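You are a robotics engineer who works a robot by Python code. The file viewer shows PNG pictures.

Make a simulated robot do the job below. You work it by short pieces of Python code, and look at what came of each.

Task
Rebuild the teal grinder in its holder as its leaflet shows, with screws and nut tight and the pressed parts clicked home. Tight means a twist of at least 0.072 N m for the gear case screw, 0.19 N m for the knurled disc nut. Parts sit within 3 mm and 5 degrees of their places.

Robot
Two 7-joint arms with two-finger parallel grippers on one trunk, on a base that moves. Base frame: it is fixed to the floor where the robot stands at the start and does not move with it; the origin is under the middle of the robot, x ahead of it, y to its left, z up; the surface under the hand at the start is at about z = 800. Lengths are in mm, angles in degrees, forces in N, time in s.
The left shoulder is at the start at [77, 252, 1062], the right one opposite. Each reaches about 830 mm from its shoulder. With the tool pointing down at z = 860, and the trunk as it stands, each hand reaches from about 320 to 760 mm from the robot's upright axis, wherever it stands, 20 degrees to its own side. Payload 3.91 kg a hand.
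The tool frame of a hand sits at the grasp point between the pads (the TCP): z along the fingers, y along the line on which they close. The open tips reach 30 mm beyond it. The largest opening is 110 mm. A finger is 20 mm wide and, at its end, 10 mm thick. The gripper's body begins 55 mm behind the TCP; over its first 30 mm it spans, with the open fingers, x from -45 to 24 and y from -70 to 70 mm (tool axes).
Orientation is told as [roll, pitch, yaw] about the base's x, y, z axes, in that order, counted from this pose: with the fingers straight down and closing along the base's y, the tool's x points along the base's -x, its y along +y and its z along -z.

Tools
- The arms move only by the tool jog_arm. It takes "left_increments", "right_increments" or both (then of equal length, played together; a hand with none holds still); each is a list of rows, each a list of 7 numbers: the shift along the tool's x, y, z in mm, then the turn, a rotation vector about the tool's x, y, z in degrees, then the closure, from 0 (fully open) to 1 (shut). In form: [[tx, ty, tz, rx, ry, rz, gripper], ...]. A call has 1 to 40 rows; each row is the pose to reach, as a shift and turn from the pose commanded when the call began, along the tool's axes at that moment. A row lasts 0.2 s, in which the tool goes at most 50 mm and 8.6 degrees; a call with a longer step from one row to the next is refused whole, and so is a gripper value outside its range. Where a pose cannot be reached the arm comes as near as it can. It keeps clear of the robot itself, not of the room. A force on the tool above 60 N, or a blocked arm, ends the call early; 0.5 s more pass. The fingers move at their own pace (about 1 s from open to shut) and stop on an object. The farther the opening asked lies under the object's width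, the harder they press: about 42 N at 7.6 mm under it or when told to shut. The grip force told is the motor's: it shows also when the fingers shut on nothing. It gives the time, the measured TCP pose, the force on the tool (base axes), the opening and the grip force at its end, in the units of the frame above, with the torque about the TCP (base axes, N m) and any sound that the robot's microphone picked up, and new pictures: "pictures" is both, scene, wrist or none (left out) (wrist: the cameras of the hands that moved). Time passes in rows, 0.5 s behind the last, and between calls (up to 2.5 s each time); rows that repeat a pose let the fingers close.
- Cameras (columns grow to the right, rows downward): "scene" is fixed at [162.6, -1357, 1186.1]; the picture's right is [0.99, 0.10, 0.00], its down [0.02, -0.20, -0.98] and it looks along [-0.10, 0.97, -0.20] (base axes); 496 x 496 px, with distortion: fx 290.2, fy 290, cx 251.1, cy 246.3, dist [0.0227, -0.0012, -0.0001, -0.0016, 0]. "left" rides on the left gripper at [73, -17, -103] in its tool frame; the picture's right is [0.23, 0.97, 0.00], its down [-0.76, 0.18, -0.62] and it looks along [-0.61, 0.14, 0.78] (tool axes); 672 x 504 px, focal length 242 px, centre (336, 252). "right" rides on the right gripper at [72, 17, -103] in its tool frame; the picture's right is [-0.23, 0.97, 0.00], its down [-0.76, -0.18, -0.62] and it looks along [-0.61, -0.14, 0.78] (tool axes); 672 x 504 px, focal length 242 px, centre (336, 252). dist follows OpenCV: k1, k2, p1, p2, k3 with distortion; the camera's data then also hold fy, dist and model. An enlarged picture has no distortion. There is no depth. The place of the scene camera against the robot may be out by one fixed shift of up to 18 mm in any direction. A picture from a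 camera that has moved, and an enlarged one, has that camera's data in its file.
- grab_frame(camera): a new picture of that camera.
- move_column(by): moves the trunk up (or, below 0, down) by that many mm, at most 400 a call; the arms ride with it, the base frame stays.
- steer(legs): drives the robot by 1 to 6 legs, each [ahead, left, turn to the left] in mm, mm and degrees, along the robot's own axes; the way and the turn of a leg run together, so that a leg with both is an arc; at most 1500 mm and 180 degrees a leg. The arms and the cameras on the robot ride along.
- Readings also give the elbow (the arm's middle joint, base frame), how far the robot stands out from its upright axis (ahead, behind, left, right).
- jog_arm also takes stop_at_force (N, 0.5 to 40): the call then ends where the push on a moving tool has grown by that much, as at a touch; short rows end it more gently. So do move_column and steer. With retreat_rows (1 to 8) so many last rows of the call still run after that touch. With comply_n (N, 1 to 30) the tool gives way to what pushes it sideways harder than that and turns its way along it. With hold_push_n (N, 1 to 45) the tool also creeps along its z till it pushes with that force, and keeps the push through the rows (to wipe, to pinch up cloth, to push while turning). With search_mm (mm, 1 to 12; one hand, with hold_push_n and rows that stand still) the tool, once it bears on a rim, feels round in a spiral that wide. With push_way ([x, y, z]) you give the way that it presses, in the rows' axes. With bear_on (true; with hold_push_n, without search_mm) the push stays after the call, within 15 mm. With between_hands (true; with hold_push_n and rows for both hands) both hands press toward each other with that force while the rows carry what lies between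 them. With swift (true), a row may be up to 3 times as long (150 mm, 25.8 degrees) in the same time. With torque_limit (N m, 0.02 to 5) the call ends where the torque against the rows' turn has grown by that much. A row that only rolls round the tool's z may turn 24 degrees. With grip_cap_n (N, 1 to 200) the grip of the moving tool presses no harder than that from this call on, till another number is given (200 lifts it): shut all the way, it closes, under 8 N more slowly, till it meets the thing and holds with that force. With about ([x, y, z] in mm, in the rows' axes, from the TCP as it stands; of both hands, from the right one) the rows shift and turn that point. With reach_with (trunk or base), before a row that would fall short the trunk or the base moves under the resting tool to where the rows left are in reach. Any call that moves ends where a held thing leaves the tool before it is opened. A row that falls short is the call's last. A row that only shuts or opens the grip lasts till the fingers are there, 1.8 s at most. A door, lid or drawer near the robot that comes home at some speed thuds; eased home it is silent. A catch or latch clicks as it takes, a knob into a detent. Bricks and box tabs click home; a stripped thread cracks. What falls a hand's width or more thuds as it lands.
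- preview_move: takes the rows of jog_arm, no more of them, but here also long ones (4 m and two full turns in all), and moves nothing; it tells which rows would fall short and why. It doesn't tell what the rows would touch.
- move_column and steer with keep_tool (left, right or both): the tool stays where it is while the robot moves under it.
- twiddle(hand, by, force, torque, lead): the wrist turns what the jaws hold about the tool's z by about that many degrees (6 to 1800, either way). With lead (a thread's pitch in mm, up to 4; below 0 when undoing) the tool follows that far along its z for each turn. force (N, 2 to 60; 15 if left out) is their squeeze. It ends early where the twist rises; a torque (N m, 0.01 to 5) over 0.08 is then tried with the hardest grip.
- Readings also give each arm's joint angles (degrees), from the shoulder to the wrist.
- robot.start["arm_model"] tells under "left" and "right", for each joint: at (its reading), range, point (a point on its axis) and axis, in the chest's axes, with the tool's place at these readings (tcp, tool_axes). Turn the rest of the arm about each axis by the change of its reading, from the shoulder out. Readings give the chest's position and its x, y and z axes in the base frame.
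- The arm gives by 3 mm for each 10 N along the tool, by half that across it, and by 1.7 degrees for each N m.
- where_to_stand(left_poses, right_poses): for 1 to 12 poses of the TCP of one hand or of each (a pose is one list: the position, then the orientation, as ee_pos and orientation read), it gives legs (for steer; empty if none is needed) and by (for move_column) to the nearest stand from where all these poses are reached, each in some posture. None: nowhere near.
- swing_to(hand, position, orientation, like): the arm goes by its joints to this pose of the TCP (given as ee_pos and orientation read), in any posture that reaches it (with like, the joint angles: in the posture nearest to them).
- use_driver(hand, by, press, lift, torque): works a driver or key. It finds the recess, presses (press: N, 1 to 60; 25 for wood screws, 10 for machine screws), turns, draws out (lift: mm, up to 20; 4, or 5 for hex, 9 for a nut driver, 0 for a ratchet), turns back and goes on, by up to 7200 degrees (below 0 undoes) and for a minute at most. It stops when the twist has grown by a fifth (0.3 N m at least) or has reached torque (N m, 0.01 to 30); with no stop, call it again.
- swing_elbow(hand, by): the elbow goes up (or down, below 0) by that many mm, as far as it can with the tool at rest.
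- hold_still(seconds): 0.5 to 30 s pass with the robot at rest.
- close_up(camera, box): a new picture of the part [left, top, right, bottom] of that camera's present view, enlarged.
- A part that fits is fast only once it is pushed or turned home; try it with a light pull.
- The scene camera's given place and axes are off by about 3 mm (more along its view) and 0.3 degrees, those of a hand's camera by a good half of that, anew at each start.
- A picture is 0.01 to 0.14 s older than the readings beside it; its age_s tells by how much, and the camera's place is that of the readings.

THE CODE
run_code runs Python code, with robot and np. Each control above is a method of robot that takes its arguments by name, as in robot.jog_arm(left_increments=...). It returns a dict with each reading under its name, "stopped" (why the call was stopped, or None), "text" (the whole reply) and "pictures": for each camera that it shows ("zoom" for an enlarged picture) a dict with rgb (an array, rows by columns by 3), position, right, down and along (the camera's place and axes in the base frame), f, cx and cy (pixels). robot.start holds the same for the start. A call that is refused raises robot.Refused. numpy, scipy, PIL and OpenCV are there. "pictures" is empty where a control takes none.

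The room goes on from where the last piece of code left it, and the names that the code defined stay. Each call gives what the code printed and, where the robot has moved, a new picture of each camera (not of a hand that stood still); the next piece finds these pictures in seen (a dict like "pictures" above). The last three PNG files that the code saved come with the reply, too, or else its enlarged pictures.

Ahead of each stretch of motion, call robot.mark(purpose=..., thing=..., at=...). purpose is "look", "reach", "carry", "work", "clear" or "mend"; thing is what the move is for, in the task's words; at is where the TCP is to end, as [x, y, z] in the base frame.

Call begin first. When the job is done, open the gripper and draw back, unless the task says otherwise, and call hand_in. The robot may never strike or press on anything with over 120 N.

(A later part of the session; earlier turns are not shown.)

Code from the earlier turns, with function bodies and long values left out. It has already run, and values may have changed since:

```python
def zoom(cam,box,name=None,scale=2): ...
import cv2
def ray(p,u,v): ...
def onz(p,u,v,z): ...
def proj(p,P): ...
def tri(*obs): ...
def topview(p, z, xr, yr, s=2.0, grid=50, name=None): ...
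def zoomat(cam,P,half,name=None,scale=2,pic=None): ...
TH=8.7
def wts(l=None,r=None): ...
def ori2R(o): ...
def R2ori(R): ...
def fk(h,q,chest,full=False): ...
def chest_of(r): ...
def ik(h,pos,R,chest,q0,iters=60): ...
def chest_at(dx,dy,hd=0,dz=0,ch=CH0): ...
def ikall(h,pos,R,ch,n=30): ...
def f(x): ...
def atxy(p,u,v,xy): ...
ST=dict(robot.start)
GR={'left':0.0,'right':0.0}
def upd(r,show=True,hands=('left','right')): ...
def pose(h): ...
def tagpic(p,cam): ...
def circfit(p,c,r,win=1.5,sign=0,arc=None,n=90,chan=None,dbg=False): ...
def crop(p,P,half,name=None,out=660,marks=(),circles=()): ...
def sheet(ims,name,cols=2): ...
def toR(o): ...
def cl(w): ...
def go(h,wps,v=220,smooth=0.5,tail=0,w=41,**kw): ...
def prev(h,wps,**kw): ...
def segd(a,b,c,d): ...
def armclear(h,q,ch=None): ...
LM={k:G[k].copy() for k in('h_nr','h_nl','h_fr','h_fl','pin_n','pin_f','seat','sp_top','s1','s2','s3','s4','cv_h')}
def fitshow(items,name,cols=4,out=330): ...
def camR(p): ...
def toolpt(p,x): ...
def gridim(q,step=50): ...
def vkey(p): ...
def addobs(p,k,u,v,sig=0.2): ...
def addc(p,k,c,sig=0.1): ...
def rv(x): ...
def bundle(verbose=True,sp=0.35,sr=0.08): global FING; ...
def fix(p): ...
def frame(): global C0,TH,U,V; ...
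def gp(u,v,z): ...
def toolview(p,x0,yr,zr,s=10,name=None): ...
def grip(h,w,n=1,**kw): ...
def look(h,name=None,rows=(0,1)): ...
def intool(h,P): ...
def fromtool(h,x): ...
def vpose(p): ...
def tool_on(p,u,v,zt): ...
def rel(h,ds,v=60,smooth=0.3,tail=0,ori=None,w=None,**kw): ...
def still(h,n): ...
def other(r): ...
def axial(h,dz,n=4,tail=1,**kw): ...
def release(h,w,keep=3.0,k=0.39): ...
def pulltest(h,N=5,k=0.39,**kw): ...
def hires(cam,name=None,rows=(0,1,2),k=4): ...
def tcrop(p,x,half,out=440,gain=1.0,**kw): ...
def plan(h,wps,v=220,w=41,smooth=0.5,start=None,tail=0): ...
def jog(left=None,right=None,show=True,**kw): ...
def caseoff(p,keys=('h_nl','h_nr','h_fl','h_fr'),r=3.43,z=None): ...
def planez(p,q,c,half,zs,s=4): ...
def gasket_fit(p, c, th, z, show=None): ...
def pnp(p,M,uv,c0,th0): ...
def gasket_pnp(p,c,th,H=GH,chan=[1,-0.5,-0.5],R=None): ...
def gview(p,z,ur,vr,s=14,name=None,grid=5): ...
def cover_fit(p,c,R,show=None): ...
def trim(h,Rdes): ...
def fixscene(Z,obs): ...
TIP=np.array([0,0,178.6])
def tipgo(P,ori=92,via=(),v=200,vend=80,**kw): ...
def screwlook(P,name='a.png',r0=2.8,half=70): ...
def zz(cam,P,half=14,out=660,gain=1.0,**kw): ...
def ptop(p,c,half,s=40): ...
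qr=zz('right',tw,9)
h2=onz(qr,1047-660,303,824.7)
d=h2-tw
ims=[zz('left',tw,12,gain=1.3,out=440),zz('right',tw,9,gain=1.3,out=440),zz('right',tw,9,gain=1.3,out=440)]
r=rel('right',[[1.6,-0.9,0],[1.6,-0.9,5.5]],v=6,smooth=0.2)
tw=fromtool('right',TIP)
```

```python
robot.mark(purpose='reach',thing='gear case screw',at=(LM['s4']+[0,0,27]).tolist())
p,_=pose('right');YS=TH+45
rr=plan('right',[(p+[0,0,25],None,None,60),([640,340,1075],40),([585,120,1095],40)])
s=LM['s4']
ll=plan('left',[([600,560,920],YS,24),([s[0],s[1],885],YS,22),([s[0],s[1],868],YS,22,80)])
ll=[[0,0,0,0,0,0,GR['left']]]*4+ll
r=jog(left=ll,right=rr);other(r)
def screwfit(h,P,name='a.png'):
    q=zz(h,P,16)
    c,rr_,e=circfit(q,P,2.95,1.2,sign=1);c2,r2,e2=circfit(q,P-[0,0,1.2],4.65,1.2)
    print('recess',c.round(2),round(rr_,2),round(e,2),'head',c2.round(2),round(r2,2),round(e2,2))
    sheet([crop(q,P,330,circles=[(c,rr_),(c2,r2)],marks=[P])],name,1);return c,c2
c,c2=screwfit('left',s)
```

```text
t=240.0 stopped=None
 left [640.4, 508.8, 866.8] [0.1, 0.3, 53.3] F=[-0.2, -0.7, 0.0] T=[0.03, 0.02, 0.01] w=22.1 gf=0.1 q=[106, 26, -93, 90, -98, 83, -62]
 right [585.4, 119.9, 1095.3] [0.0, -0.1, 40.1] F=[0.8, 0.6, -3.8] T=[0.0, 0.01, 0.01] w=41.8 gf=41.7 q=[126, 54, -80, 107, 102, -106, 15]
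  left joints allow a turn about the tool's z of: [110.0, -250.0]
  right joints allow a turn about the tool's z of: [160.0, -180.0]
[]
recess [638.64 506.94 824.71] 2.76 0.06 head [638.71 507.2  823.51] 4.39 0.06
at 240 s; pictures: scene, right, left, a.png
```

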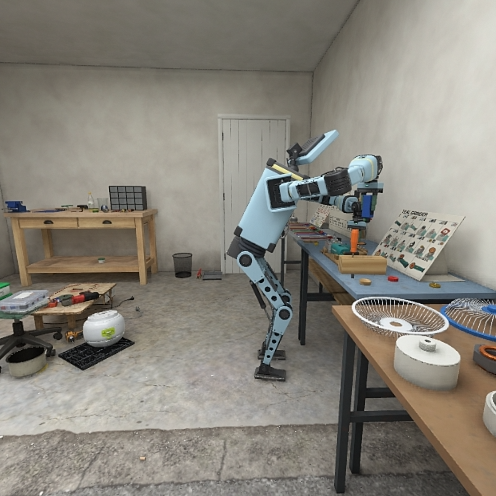

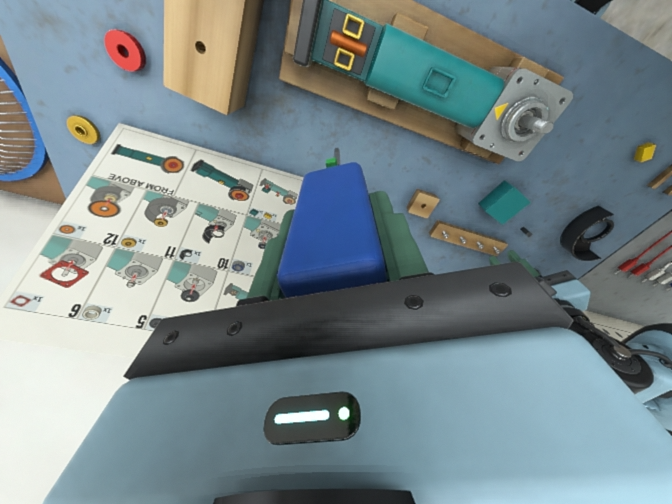

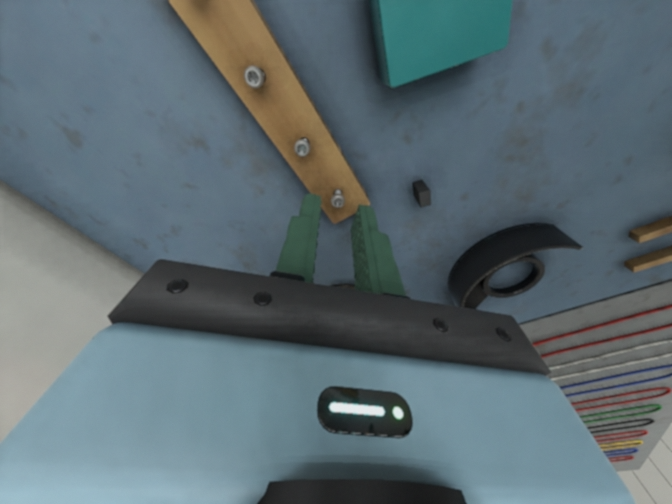

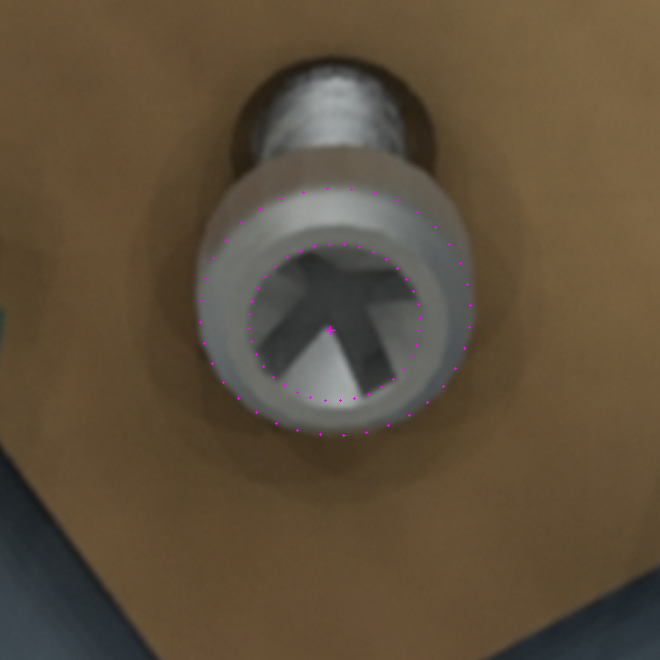

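```python
ZC=870.2
def pickscrew(c):
    p,_=pose('left')
    go('left',[([c[0],c[1],max(p[2]-8,852)],None,20),([c[0],c[1],850.3],None,20)],v=40,smooth=0.3,show=False)
    grip('left',0,grip_cap_n=18)
    q=zz('left',fromtool('left',[0,0,25.6]),16)
    cc,rr_,e=circfit(q,fromtool('left',[0,0,ST['left_ee_pos'][2]-824.7]),2.8,1.3,sign=1);st=intool('left',cc);print('head in tool',st.round(2),round(rr_,2),round(e,2))
    return st,crop(q,cc,330,circles=[(cc,rr_)],out=440)
def carryscrew(k,st,via=()):
    p,_=pose('left');H=LM[k];tg=np.r_[H[:2],ZC+4]-toR(YS)@(st+[0,0,20])
    robot.mark(purpose='carry',thing='gear case screw',at=(tg-[0,0,14]).tolist())
    go('left',[(p+[0,0,22],None,None,70),(p+[-15,-15,70],None)]+[(x,None) for x in via]+[(tg+[0,0,25],YS),(tg,YS,None,70)],v=200)
    P=look('left',rows=(0,));hw=fromtool('left',st)
    hc,rr_,e=circfit(P,np.r_[H[:2],ZC],3.47,1.8)
    q=zz('left',np.r_[H[:2],ZC+8],30,marks=[np.r_[H[:2],ZC],hw,fromtool('left',st+[0,0,20])],circles=[(hc,rr_)])
    print('hole',hc.round(2),round(rr_,2),round(e,2),'screw axis',hw.round(2));return P,q
robot.mark(purpose='reach',thing='gear case screw',at=[638.6,507,850.3])
st,q1=pickscrew(c)
P,q=carryscrew('h_fl',st)
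sheet([cv2.resize(q1['im'],(660,660)),q],'a.png')
```

```text
t=242.2 stopped=None
 left [639.2, 506.1, 851.3] [0.1, 0.2, 53.5] F=[-0.7, -0.4, 0.8] T=[-0.02, -0.01, -0.01] w=8.0 gf=28.2 q=[106, 26, -95, 90, -98, 81, -62]
  left_mean force: [-0.01, 0.16, 0.2]
  right_mean force: [-0.05, 0.13, -3.33]
  left joints allow a turn about the tool's z of: [110.0, -250.0]
head in tool [-0.28 -0.09 26.6 ] 2.02 0.1
t=245.1 stopped=None
 left [491.7, 344.4, 921.1] [0.1, 0.2, 53.5] F=[0.0, -0.6, -0.6] T=[-0.05, 0.02, 0.02] w=7.9 gf=28.5 q=[111, 6, -92, 104, -95, 89, -28]
  left joints allow a turn about the tool's z of: [140.0, -200.0]
hole [492.81 344.23 870.2 ] 1.73 0.16 screw axis [491.85 344.53 894.5 ]
at 245 s; pictures: scene, left, a.png
```

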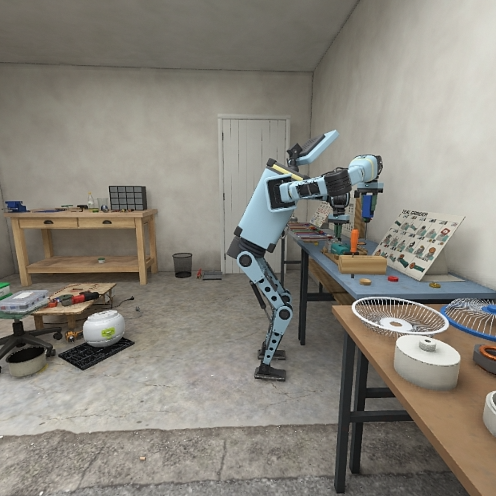

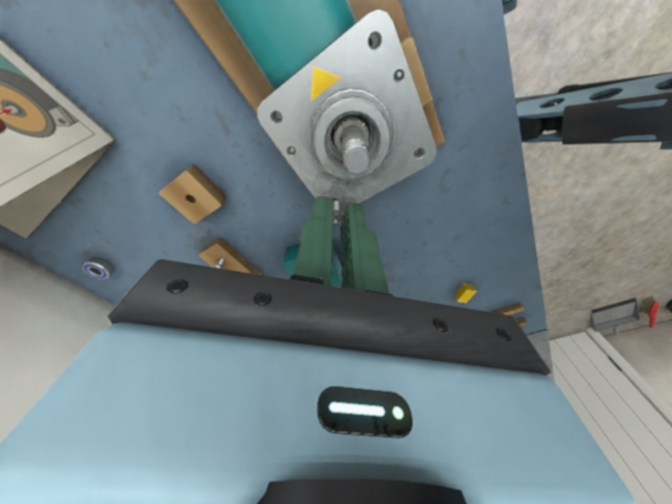

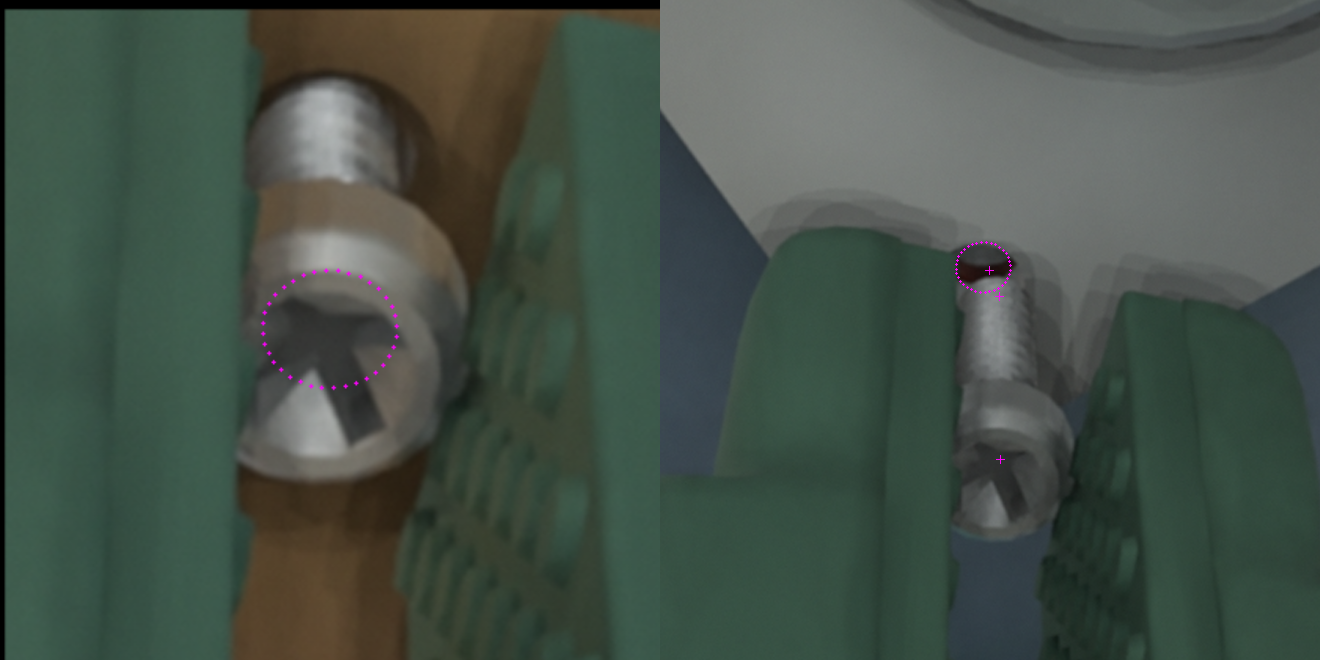

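```python
hw=fromtool('left',st)
qr=zz('right',hw-[0,0,12],14,gain=1.4,marks=[np.r_[LM['h_fl'][:2],ZC]]);ql=zz('left',hw-[0,0,8],26,gain=1.8)
sheet([qr,ql],'a.png')
F=fitshow([(P,np.r_[LM[k][:2],ZC],3.47,1.8,{}) for k in('h_nr','h_nl','h_fr')]+[(P,gp(0,0,919),4.95,1.5,{})],'b.png',cols=4)
for k,x in zip(('h_nr','h_nl','h_fr'),F): print((x[2]-LM[k]).round(2))
```

```text
0 [440.31685786 274.16917186 870.2       ] [441.36 274.73 870.2 ] 3.32 0.08
1 [431.20930633 335.51802228 870.2       ] [432.39 336.22 870.2 ] 2.94 0.06
2 [501.64232719 283.2927131  870.2       ] [501.6  283.84 870.2 ] 2.46 0.14
3 [466.42183089 309.40192959 919.        ] [467.17 309.05 919.  ] 5.63 0.11
[1.04 0.56 9.47]
[1.18 0.7  9.48]
[-0.04  0.54  9.46]
at 245 s; pictures: a.png, b.png
```

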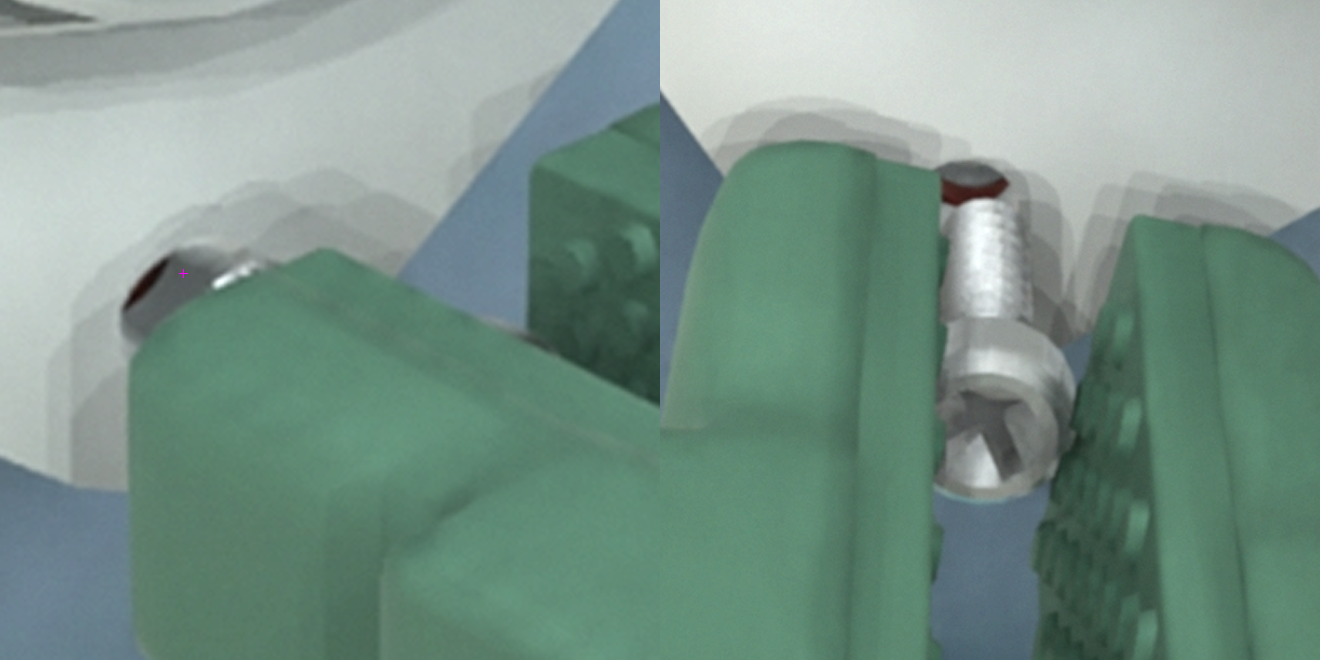

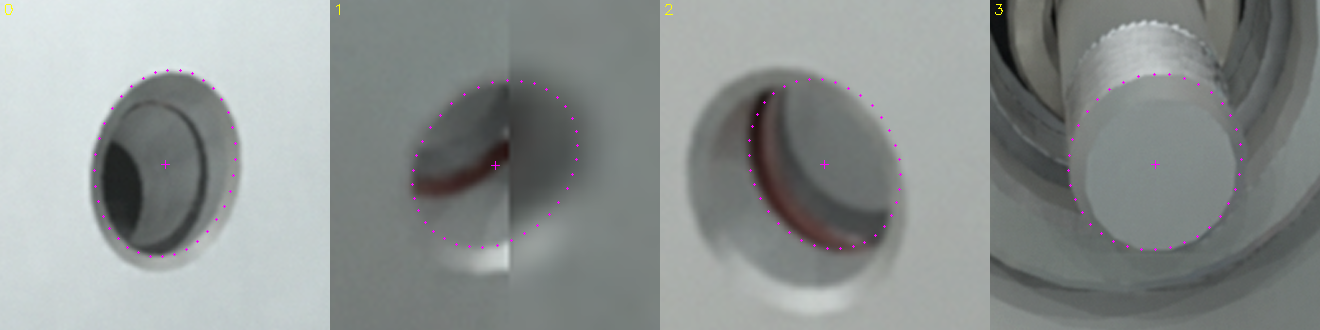

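```python
ht=tool_on(ql,990-660,438,26.6);tt=tool_on(ql,985-660,226,46.4);print(ht,tt)
Hh=np.r_[LM['h_fl'][:2]+[1.0,0.65],ZC];print('hole in tool',intool('left',Hh),'by picture',tool_on(ql,973-660,205,intool('left',Hh)[2]))
print('head w',fromtool('left',ht),'tip w',fromtool('left',tt))
```

```text
[-1.84948328  0.24878406 26.6       ] [-0.55756733 -0.3170446  46.4       ]
hole in tool [-1.96518058 -1.02876303 50.89173228] by picture [-1.69681696 -0.73980484 50.89173228]
head w [492.50757288 345.98767021 894.49418088] tip w [492.12506869 344.57758818 874.69785374]
at 245 s; pictures: none, as the robot has not moved
```

```python
r=rel('left',[[1.0,0.5,-2.5],[1.0,0.3,-8],[0.8,-0.2,-16]],v=12,smooth=0.2,stop_at_force=3);other(r)
hw=fromtool('left',ht);print(hw)
sheet([zz('right',hw-[0,0,6],14,gain=1.4),zz('left',hw-[0,0,4],26,gain=1.8)],'a.png')
```

```text
t=247.5 stopped=stopped in row 8 (left hand): the force on the tool changed by as much as was asked; the commanded pose now lies on the row's line, as far along as the tool got
 left [492.1, 343.9, 903.8] [0.1, 0.2, 53.3] F=[-1.2, 0.2, 0.3] T=[0.04, 0.0, -0.04] w=7.9 gf=28.5 q=[109, 5, -93, 104, -97, 88, -28]
  left joints allow a turn about the tool's z of: [140.0, -210.0]
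  stopped in row 8 (left hand): the force on the tool changed by as much as was asked; the commanded pose now lies on the row's line, as far along as the tool got
["stopped in row 8 (left hand): the force on the tool changed by as much as was asked; the commanded pose now lies on the row's line, as far along as the tool got"]
[492.91310996 345.48484158 877.19418088]
at 248 s; pictures: scene, left, a.png
```

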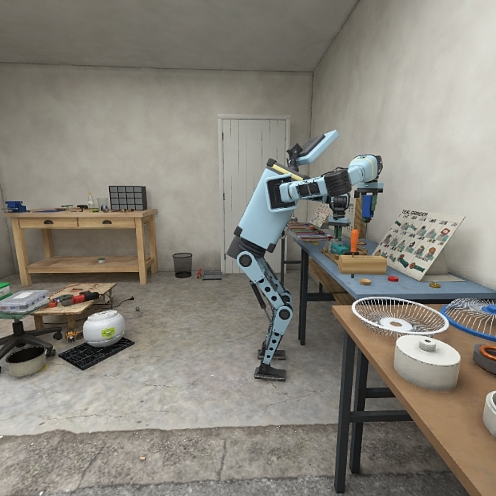

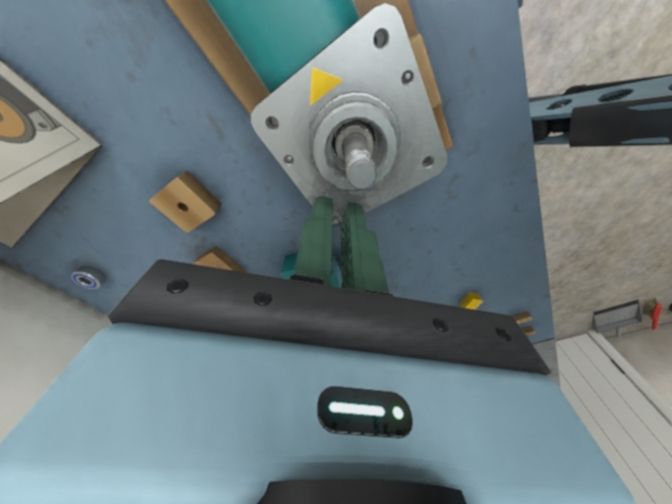

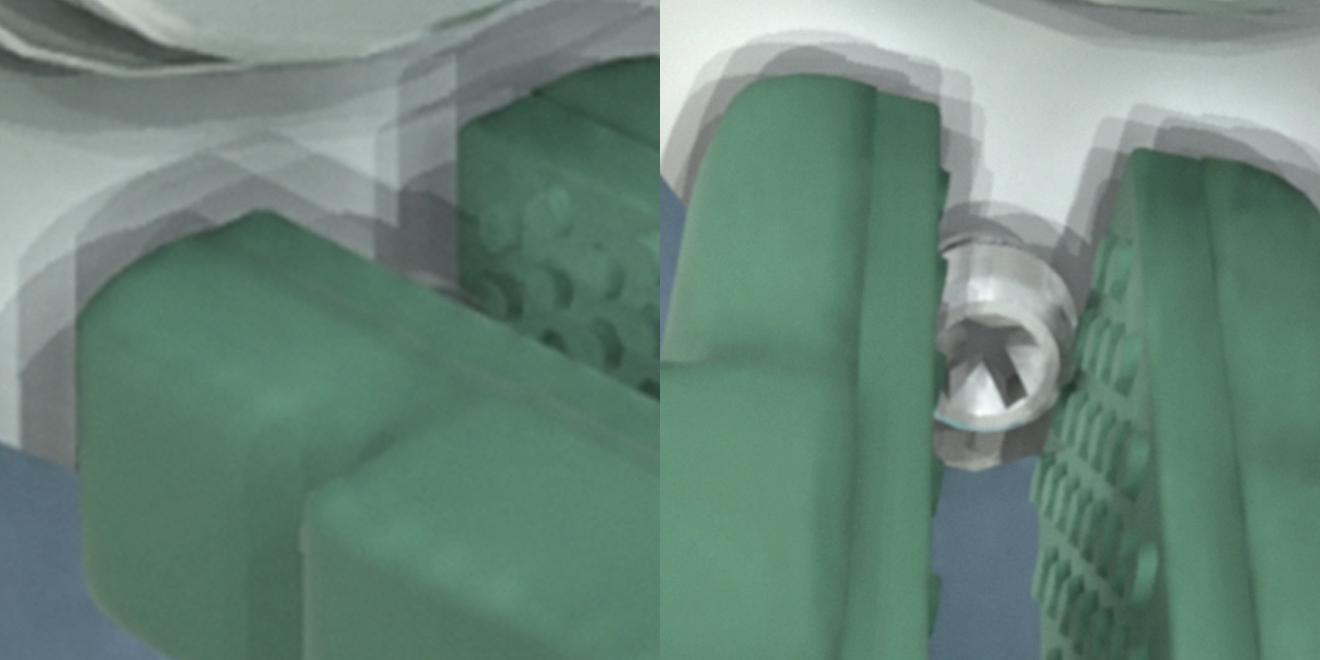

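```python
def nextscrew(k,via=()):
    robot.mark(purpose='clear',thing='gear case screw',at=(pose('left')[0]+[0,0,30]).tolist())
    r=jog(left=[[0,0,0,0,0,0,cl(15)]],show=False);other(r)
    p,_=pose('left');s=LM[k]
    robot.mark(purpose='reach',thing='gear case screw',at=[s[0],s[1],850.3])
    go('left',[(p+[0,0,22],None,15,90)]+[(x,None,18) for x in via]+[([s[0]-25,s[1]-15,915],YS,20),([s[0],s[1],885],YS,20),([s[0],s[1],866],YS,20,70)])
    return screwfit('left',s,'c.png')
def carryscrew(k,via=()):
    p,_=pose('left');H=LM[k];tg=np.r_[H[:2]+[0.6,0.4],ZC+4]-toR(YS)@np.array([-0.5,0,46.4])
    robot.mark(purpose='carry',thing='gear case screw',at=(tg-[0,0,16]).tolist())
    go('left',[(p+[0,0,22],None,None,70),(p+[-15,-15,75],None)]+[(x,None) for x in via]+[(tg+[0,0,25],YS),(tg,YS,None,70)],v=200)
    ql=zz('left',fromtool('left',[0,0,36]),24,gain=1.6,marks=[np.r_[H[:2]+[0.6,0.4],ZC]]);gridim(ql,110)
    qs=zz('left',gp(0,0,919),24,gain=1.2,marks=[gp(0,0,919)]);gridim(qs,110)
    sheet([ql,qs],'a.png');return ql,qs
def pickscrew(c):
    p,_=pose('left')
    go('left',[([c[0],c[1],max(p[2]-8,852)],None,20),([c[0],c[1],850.3],None,20)],v=40,smooth=0.3,show=False)
    grip('left',0,grip_cap_n=18);return ST['left_ee_pos'][2]-824.7
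c,c2=nextscrew('s3',via=[[530,380,945]])
assert np.linalg.norm(c[:2]-LM['s3'][:2])<2.5
zt=pickscrew(c2 if np.linalg.norm(c2[:2]-c[:2])<0.6 else c)
ql,qs=carryscrew('h_nl',via=[[520,400,950]])
```

```text
[]
t=250.6 stopped=None
 left [643.7, 469.2, 866.7] [0.0, 0.1, 53.3] F=[0.6, 0.6, 0.2] T=[-0.03, 0.02, -0.02] w=20.1 gf=0.0 q=[107, 20, -93, 86, -98, 83, -60]
  left joints allow a turn about the tool's z of: [110.0, -230.0]
recess [645.09 467.69 824.32] 2.76 0.04 head [644.71 466.88 823.12] 4.71 0.13
t=252.7 stopped=None
 left [644.5, 466.2, 849.2] [0.0, 0.1, 53.3] F=[-0.1, 0.3, 0.6] T=[-0.01, 0.02, 0.0] w=7.9 gf=28.2 q=[105, 19, -94, 84, -99, 82, -61]
  left_mean force: [-0.13, 0.15, 0.06]
  right_mean force: [-0.24, 0.04, -3.09]
  left joints allow a turn about the tool's z of: [110.0, -250.0]
t=256.0 stopped=None
 left [433.6, 337.0, 922.6] [0.1, 0.1, 53.3] F=[0.2, 0.2, 0.4] T=[-0.01, -0.01, 0.01] w=7.9 gf=27.7 q=[110, 3, -92, 112, -96, 90, -17]
  left joints allow a turn about the tool's z of: [150.0, -190.0]
at 256 s; pictures: scene, left, c.png, a.png
```

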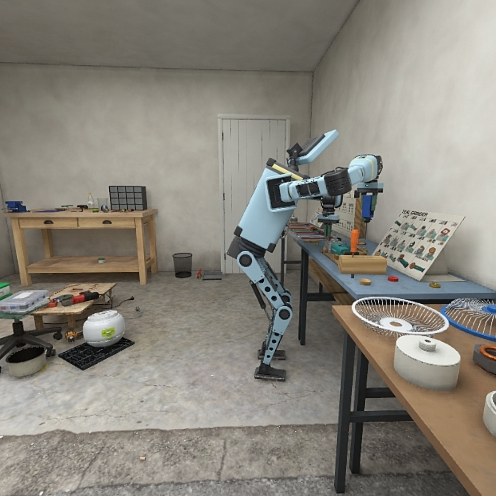

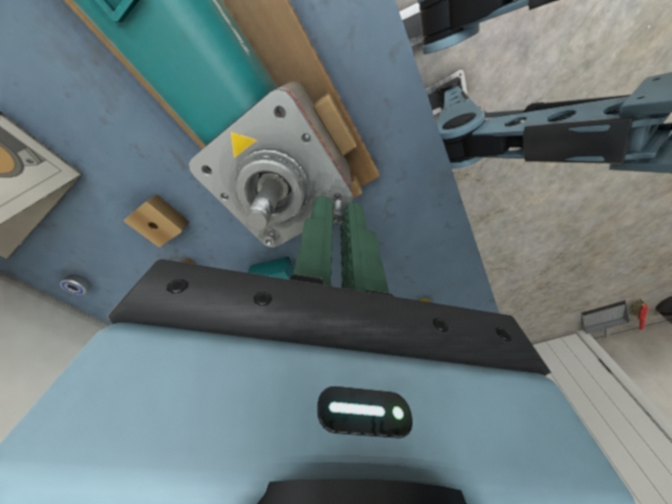

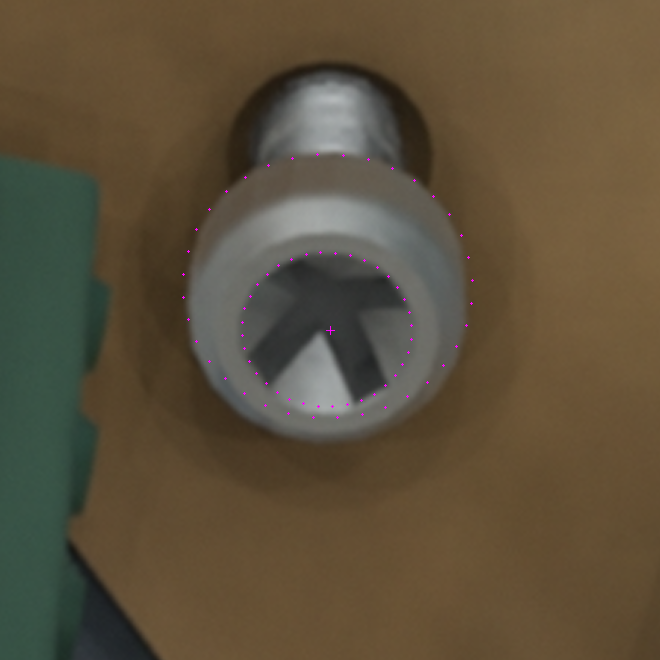

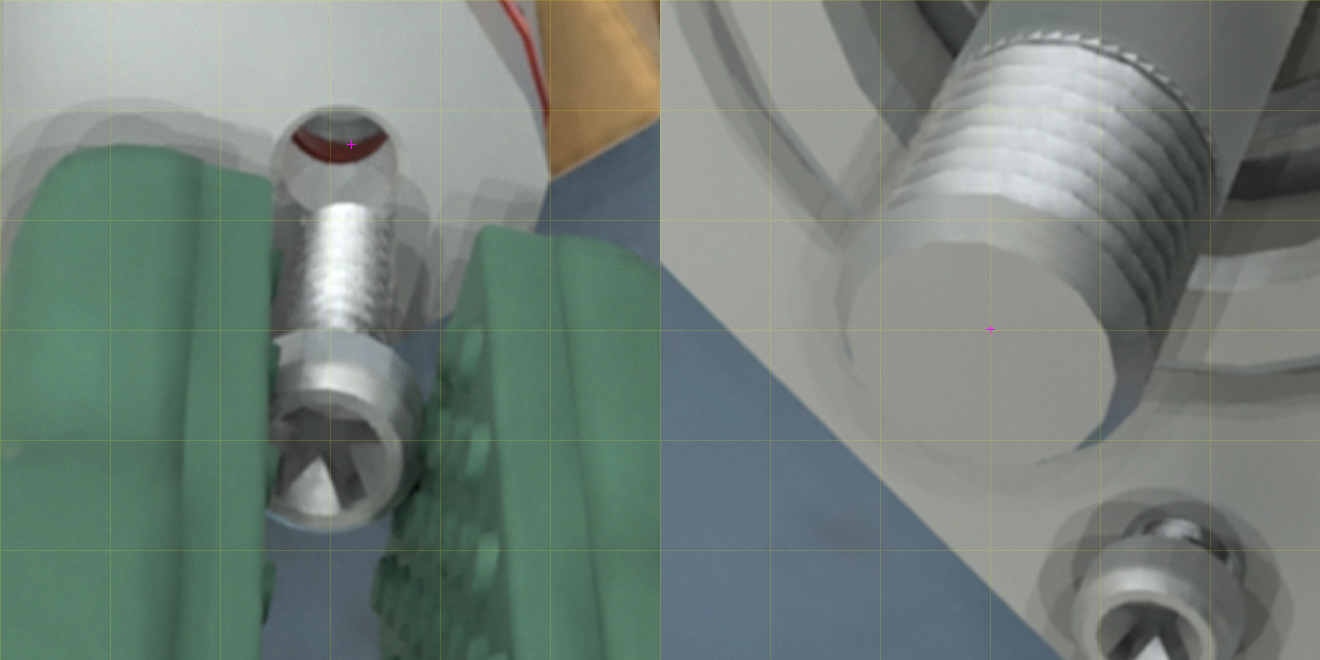

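```python
def putscrew(ql,hole,tip,head,zt):
    Hh=onz(ql,*hole,ZC);ht=tool_on(ql,*head,zt);tt=tool_on(ql,*tip,zt+16.0)
    hw,tw_=fromtool('left',ht),fromtool('left',tt);print('hole',Hh.round(2),'tip',tw_.round(2),'head',hw.round(2))
    d1=Hh-tw_;d2=Hh-hw;dz=d1[2]
    r=rel('left',[[d1[0],d1[1],dz+2],[d1[0],d1[1],dz-2],[(d1[0]+d2[0])/2,(d1[1]+d2[1])/2,dz-6],[d2[0]*.8+d1[0]*.2,d2[1]*.8+d1[1]*.2,dz-10.5]],v=14,smooth=0.2,stop_at_force=3);other(r)
    hw=fromtool('left',ht);print('head now',hw.round(2))
    sheet([zz('left',hw-[0,0,4],26,gain=1.6)],'a.png',1);return hw
hw=putscrew(ql,(335,161),(348,235),(329,466),zt)
```

```text
hole [432.92 336.41 870.2 ] tip [431.64 334.9  882.11] head [433.82 337.48 898.1 ]
t=257.4 stopped=stopped in row 5 (left hand): the force on the tool changed by as much as was asked; the commanded pose now lies on the row's line, as far along as the tool got
 left [434.2, 336.8, 916.9] [0.0, 0.1, 53.3] F=[1.2, -0.1, -0.2] T=[0.0, -0.01, -0.01] w=7.9 gf=27.8 q=[110, 3, -93, 112, -97, 89, -17]
  left joints allow a turn about the tool's z of: [150.0, -190.0]
  stopped in row 5 (left hand): the force on the tool changed by as much as was asked; the commanded pose now lies on the row's line, as far along as the tool got
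["stopped in row 5 (left hand): the force on the tool changed by as much as was asked; the commanded pose now lies on the row's line, as far along as the tool got"]
head now [434.45 337.25 892.4 ]
at 257 s; pictures: scene, left, a.png
```

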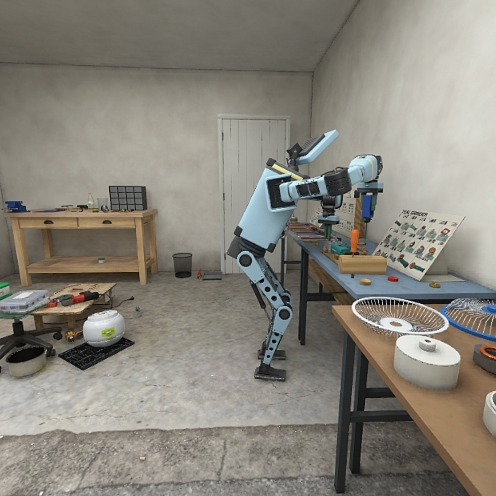

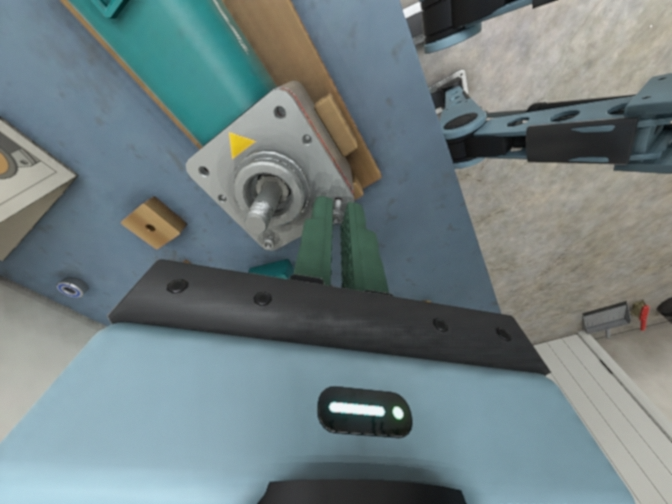

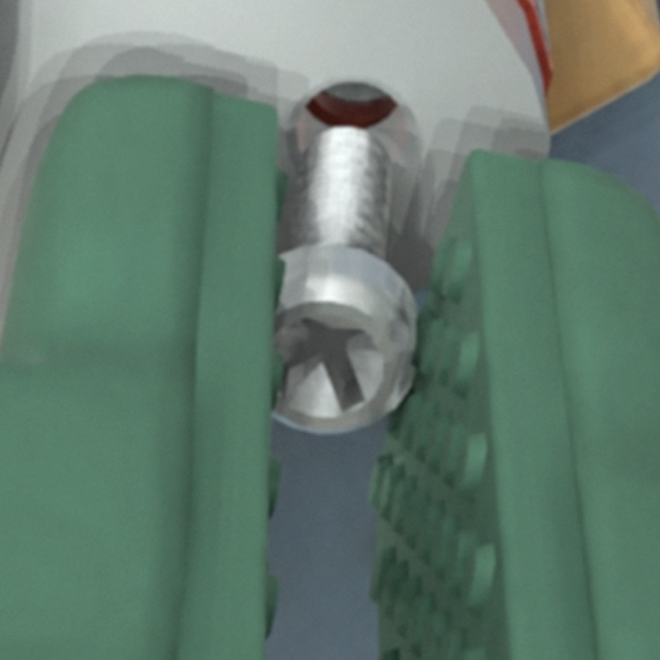

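```python
def putscrew(ql,hole,tip,head,zt,L=20.3,F=4):
    Hh=onz(ql,*hole,ZC);ht=tool_on(ql,*head,zt);tt=tool_on(ql,*tip,zt+L)
    hw,tw_=fromtool('left',ht),fromtool('left',tt);print('hole',Hh.round(2),'tip',tw_.round(2),'head',hw.round(2))
    d1=Hh-tw_;d2=Hh-hw;dz=d1[2]
    r=rel('left',[[d1[0],d1[1],min(dz+1.5,0.3)],[d1[0],d1[1],dz-2],[(d1[0]+d2[0])/2,(d1[1]+d2[1])/2,dz-6],[d2[0]*.8+d1[0]*.2,d2[1]*.8+d1[1]*.2,dz-13.5]],v=12,smooth=0.2,stop_at_force=F);other(r)
    hw=fromtool('left',ht);print('head now',hw.round(2))
    sheet([zz('left',hw-[0,0,4],26,gain=1.6)],'a.png',1);return hw
q=zz('left',hw-[0,0,4],26)
hw=putscrew(q,(352,138),(345,158),(330,368),zt)
```

```text
hole [432.82 336.55 870.2 ] tip [433.26 336.59 872.1 ] head [434.38 337.06 892.4 ]
t=259.6 stopped=stopped in row 8 (left hand): the force on the tool changed by as much as was asked; the commanded pose now lies on the row's line, as far along as the tool got
 left [431.2, 336.5, 904.1] [0.0, 0.2, 53.3] F=[-0.5, 0.6, 0.8] T=[-0.03, 0.03, 0.02] w=7.8 gf=27.7 q=[108, 2, -94, 112, -98, 88, -17]
  left joints allow a turn about the tool's z of: [150.0, -190.0]
  stopped in row 8 (left hand): the force on the tool changed by as much as was asked; the commanded pose now lies on the row's line, as far along as the tool got
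["stopped in row 8 (left hand): the force on the tool changed by as much as was asked; the commanded pose now lies on the row's line, as far along as the tool got"]
head now [431.35 336.73 879.6 ]
at 260 s; pictures: scene, left, a.png
```

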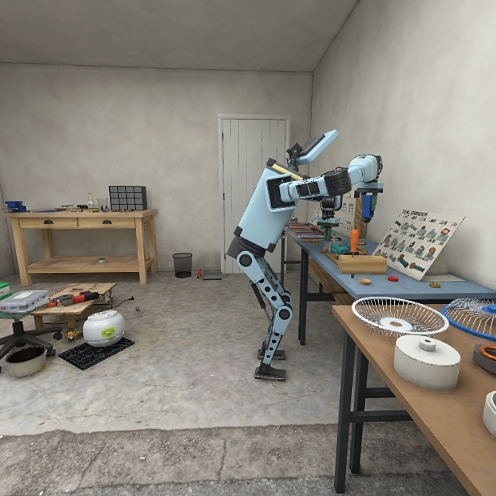

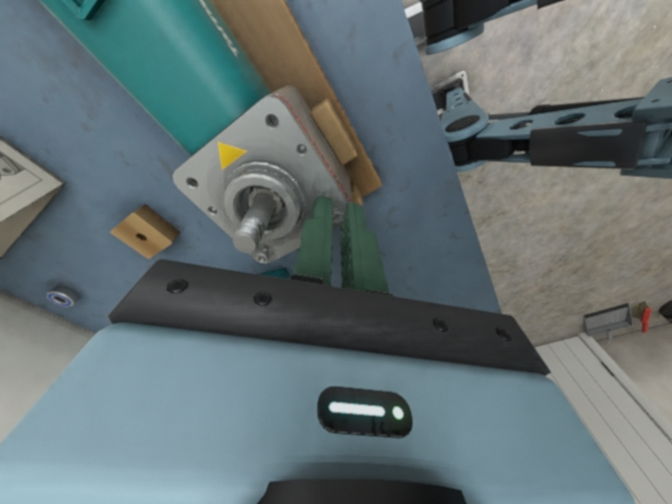

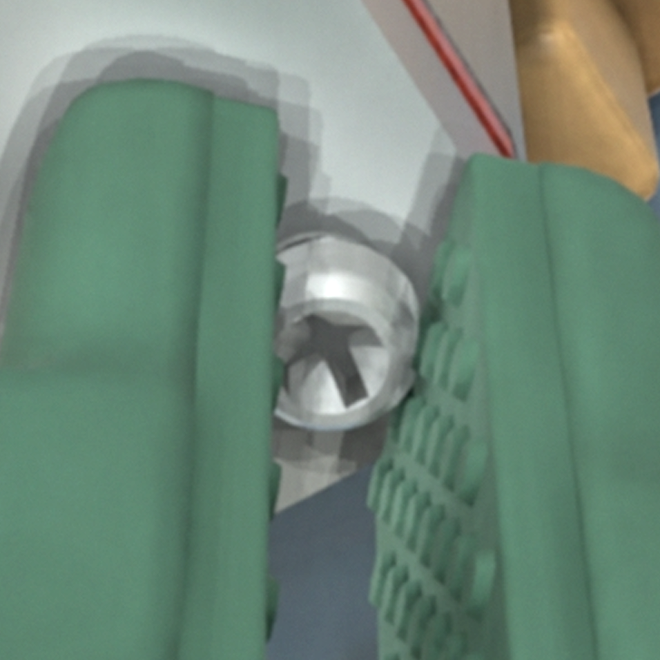

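```python
c,c2=nextscrew('s2',via=[[450,375,945],[530,395,945]])
assert np.linalg.norm(c[:2]-LM['s2'][:2])<2.5
zt=pickscrew(c)
ql,qs=carryscrew('h_fr',via=[[560,320,950]])
```

```text
[]
t=263.1 stopped=None
 left [650.1, 428.8, 868.5] [0.1, 0.2, 53.3] F=[1.0, -0.7, -0.1] T=[0.04, -0.01, -0.02] w=18.9 gf=0.1 q=[106, 13, -92, 79, -98, 84, -60]
  left joints allow a turn about the tool's z of: [110.0, -250.0]
recess [650.94 428.11 824.49] 2.8 0.06 head [650.54 427.24 823.29] 4.7 0.09
t=265.3 stopped=None
 left [650.5, 428.9, 849.3] [0.1, 0.2, 53.3] F=[0.3, -0.2, -0.1] T=[-0.02, 0.01, 0.01] w=8.0 gf=30.2 q=[104, 12, -93, 78, -99, 82, -61]
  left_mean force: [-0.08, 0.42, 0.08]
  right_mean force: [-0.03, -0.22, -3.24]
  left joints allow a turn about the tool's z of: [110.0, -250.0]
t=268.1 stopped=None
 left [502.9, 281.6, 920.2] [0.1, 0.2, 53.3] F=[-0.3, -0.1, 0.3] T=[-0.02, 0.01, -0.01] w=8.0 gf=29.7 q=[110, -5, -92, 90, -95, 89, -31]
  left joints allow a turn about the tool's z of: [140.0, -210.0]
at 268 s; pictures: scene, left, c.png, a.png
```

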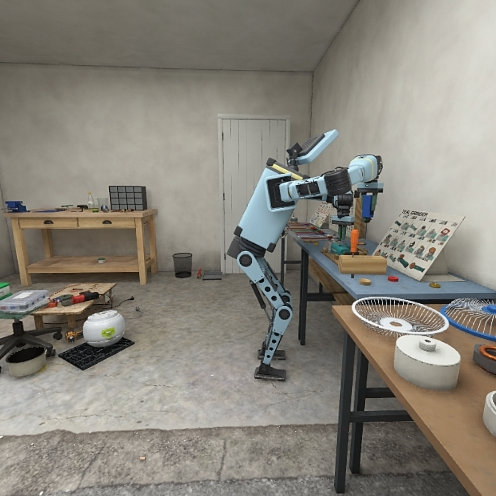

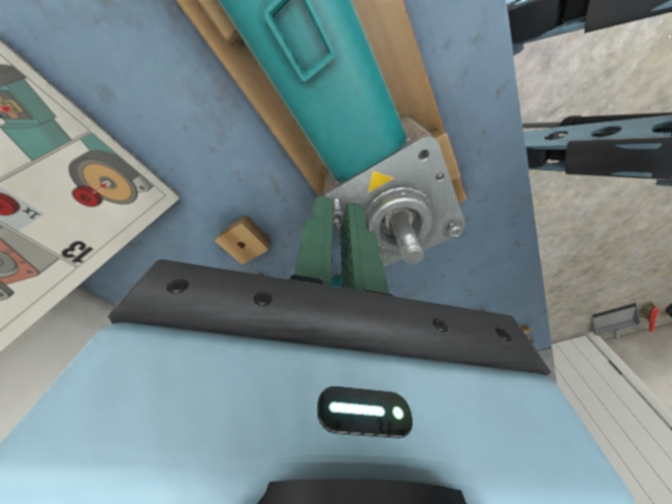

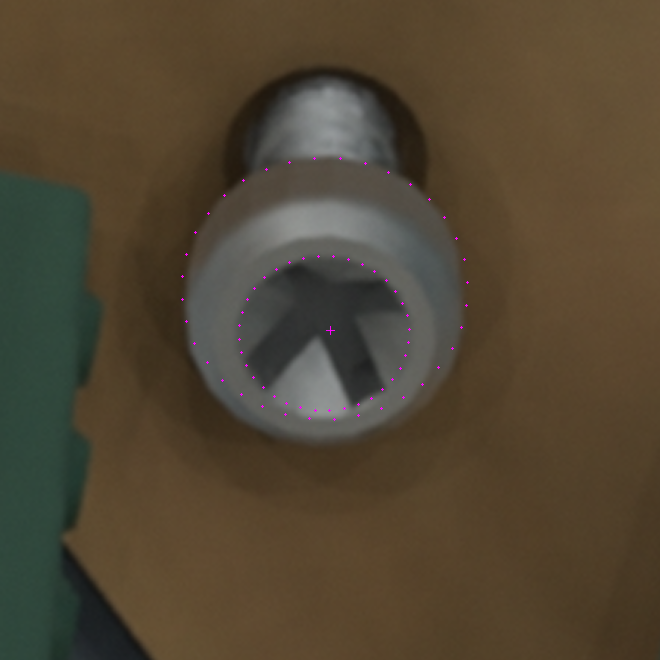

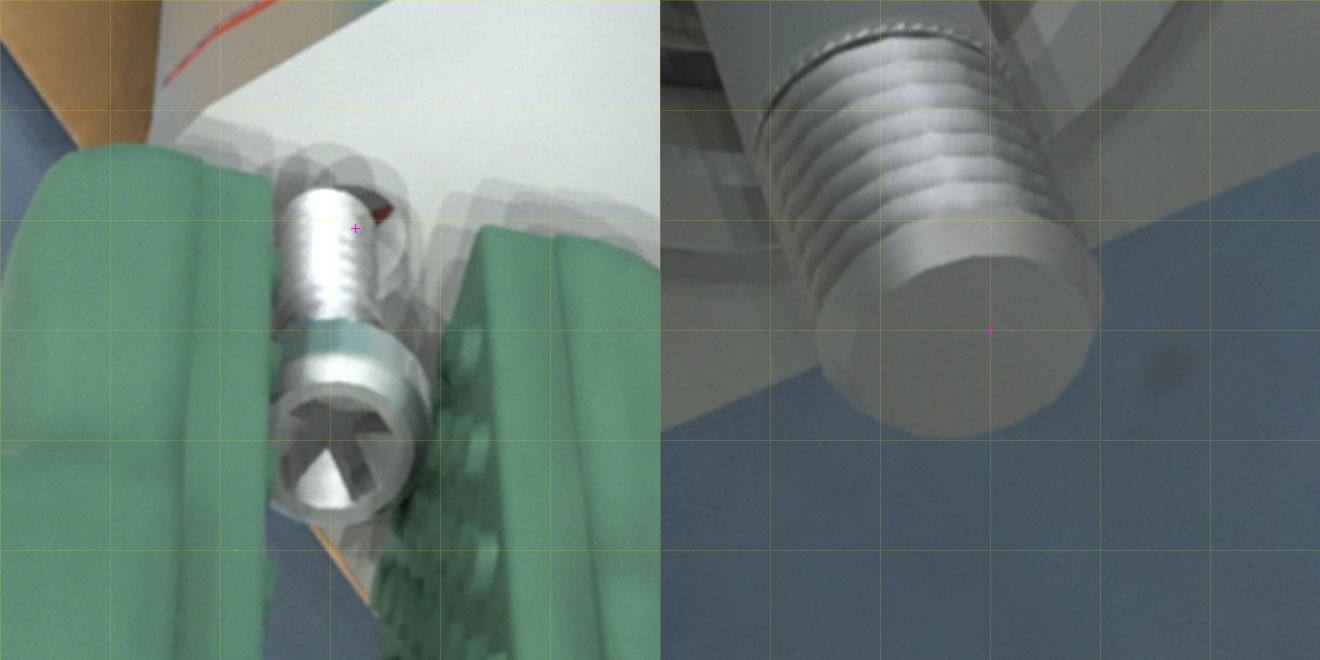

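```python
hw=putscrew(ql,(346,241),(326,220),(338,452),25.3)
```

```text
hole [502.97 284.17 870.2 ] tip [502.56 280.65 874.6 ] head [502.62 281.98 894.9 ]
t=270.4 stopped=None
 left [502.4, 284.9, 903.7] [0.0, 0.3, 53.3] F=[-1.5, -1.4, 0.8] T=[-0.05, 0.03, 0.03] w=8.0 gf=29.6 q=[108, -5, -93, 90, -97, 87, -32]
  left joints allow a turn about the tool's z of: [140.0, -210.0]
[]
head now [502.13 285.22 878.4 ]
at 270 s; pictures: scene, left, a.png
```

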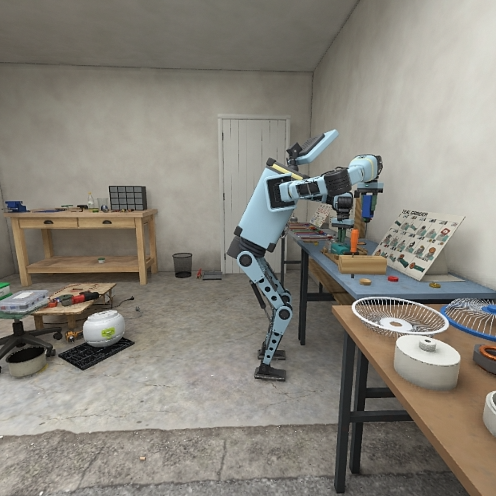

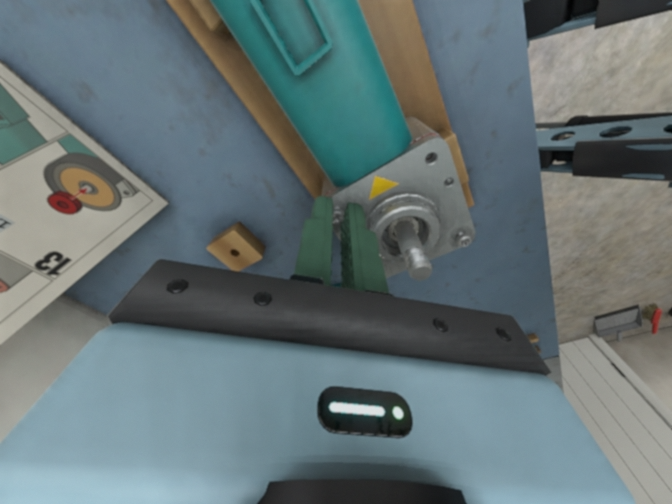

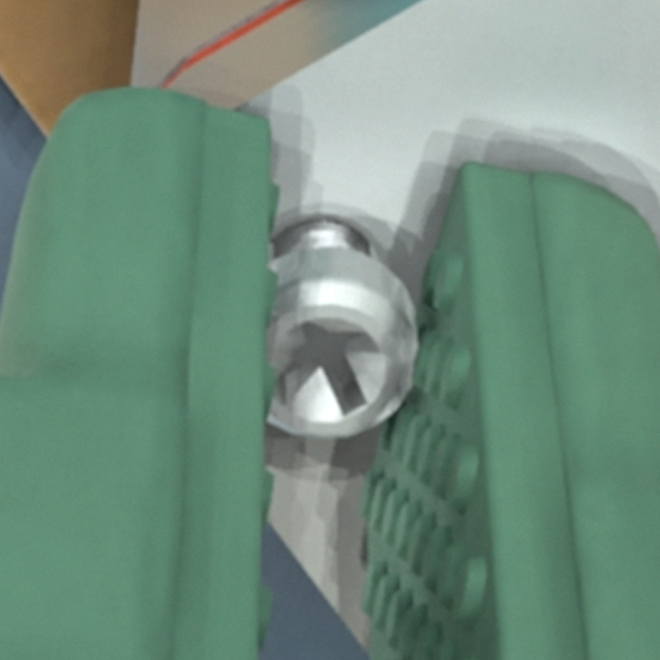

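```python
c,c2=nextscrew('s1',via=[[560,320,945]])
```

```text
[]
t=273.3 stopped=None
 left [657.0, 389.3, 865.1] [0.1, 0.3, 53.5] F=[0.6, 0.4, -0.4] T=[0.0, 0.03, 0.0] w=19.9 gf=0.1 q=[106, 6, -93, 71, -97, 83, -61]
  left joints allow a turn about the tool's z of: [110.0, -230.0]
recess [656.67 388.78 824.71] 2.76 0.04 head [656.26 387.9  823.51] 4.64 0.1
at 273 s; pictures: scene, left, c.png
```

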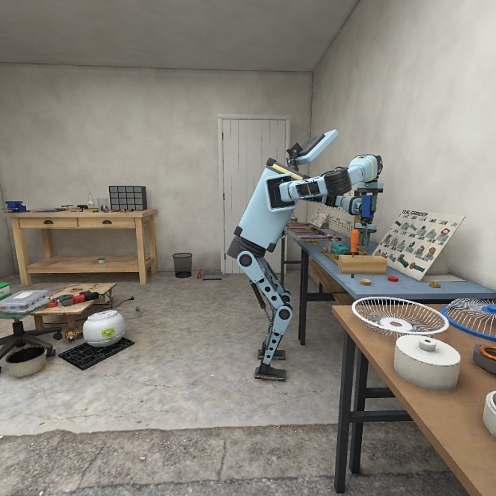

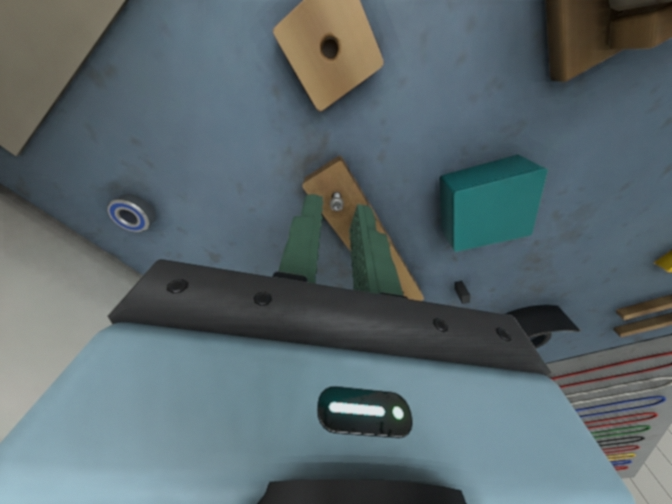

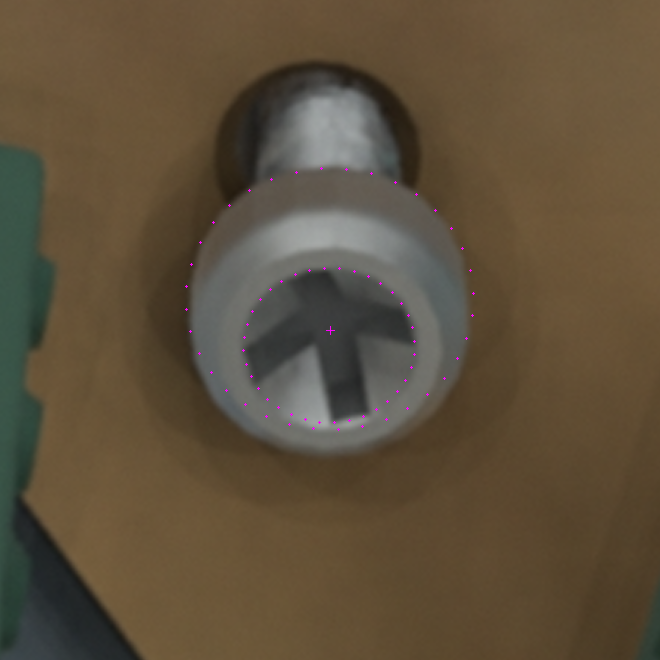

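```python
zt=pickscrew(c)
ql,qs=carryscrew('h_nr',via=[[545,300,975],[462,268,975]])
```

```text
t=275.4 stopped=None
 left [657.2, 386.4, 851.5] [0.1, 0.3, 53.5] F=[1.1, -0.8, 0.0] T=[-0.01, 0.02, -0.02] w=7.7 gf=26.9 q=[105, 5, -94, 70, -98, 82, -61]
  left_mean force: [0.25, -0.01, 0.44]
  right_mean force: [0.1, 0.07, -3.3]
  left joints allow a turn about the tool's z of: [110.0, -260.0]
t=278.5 stopped=None
 left [440.2, 274.3, 920.3] [0.1, 0.3, 53.5] F=[0.4, 0.7, 0.2] T=[0.02, 0.0, -0.02] w=7.9 gf=27.3 q=[110, -8, -92, 99, -96, 89, -20]
  left joints allow a turn about the tool's z of: [150.0, -200.0]
at 279 s; pictures: scene, left, a.png
```

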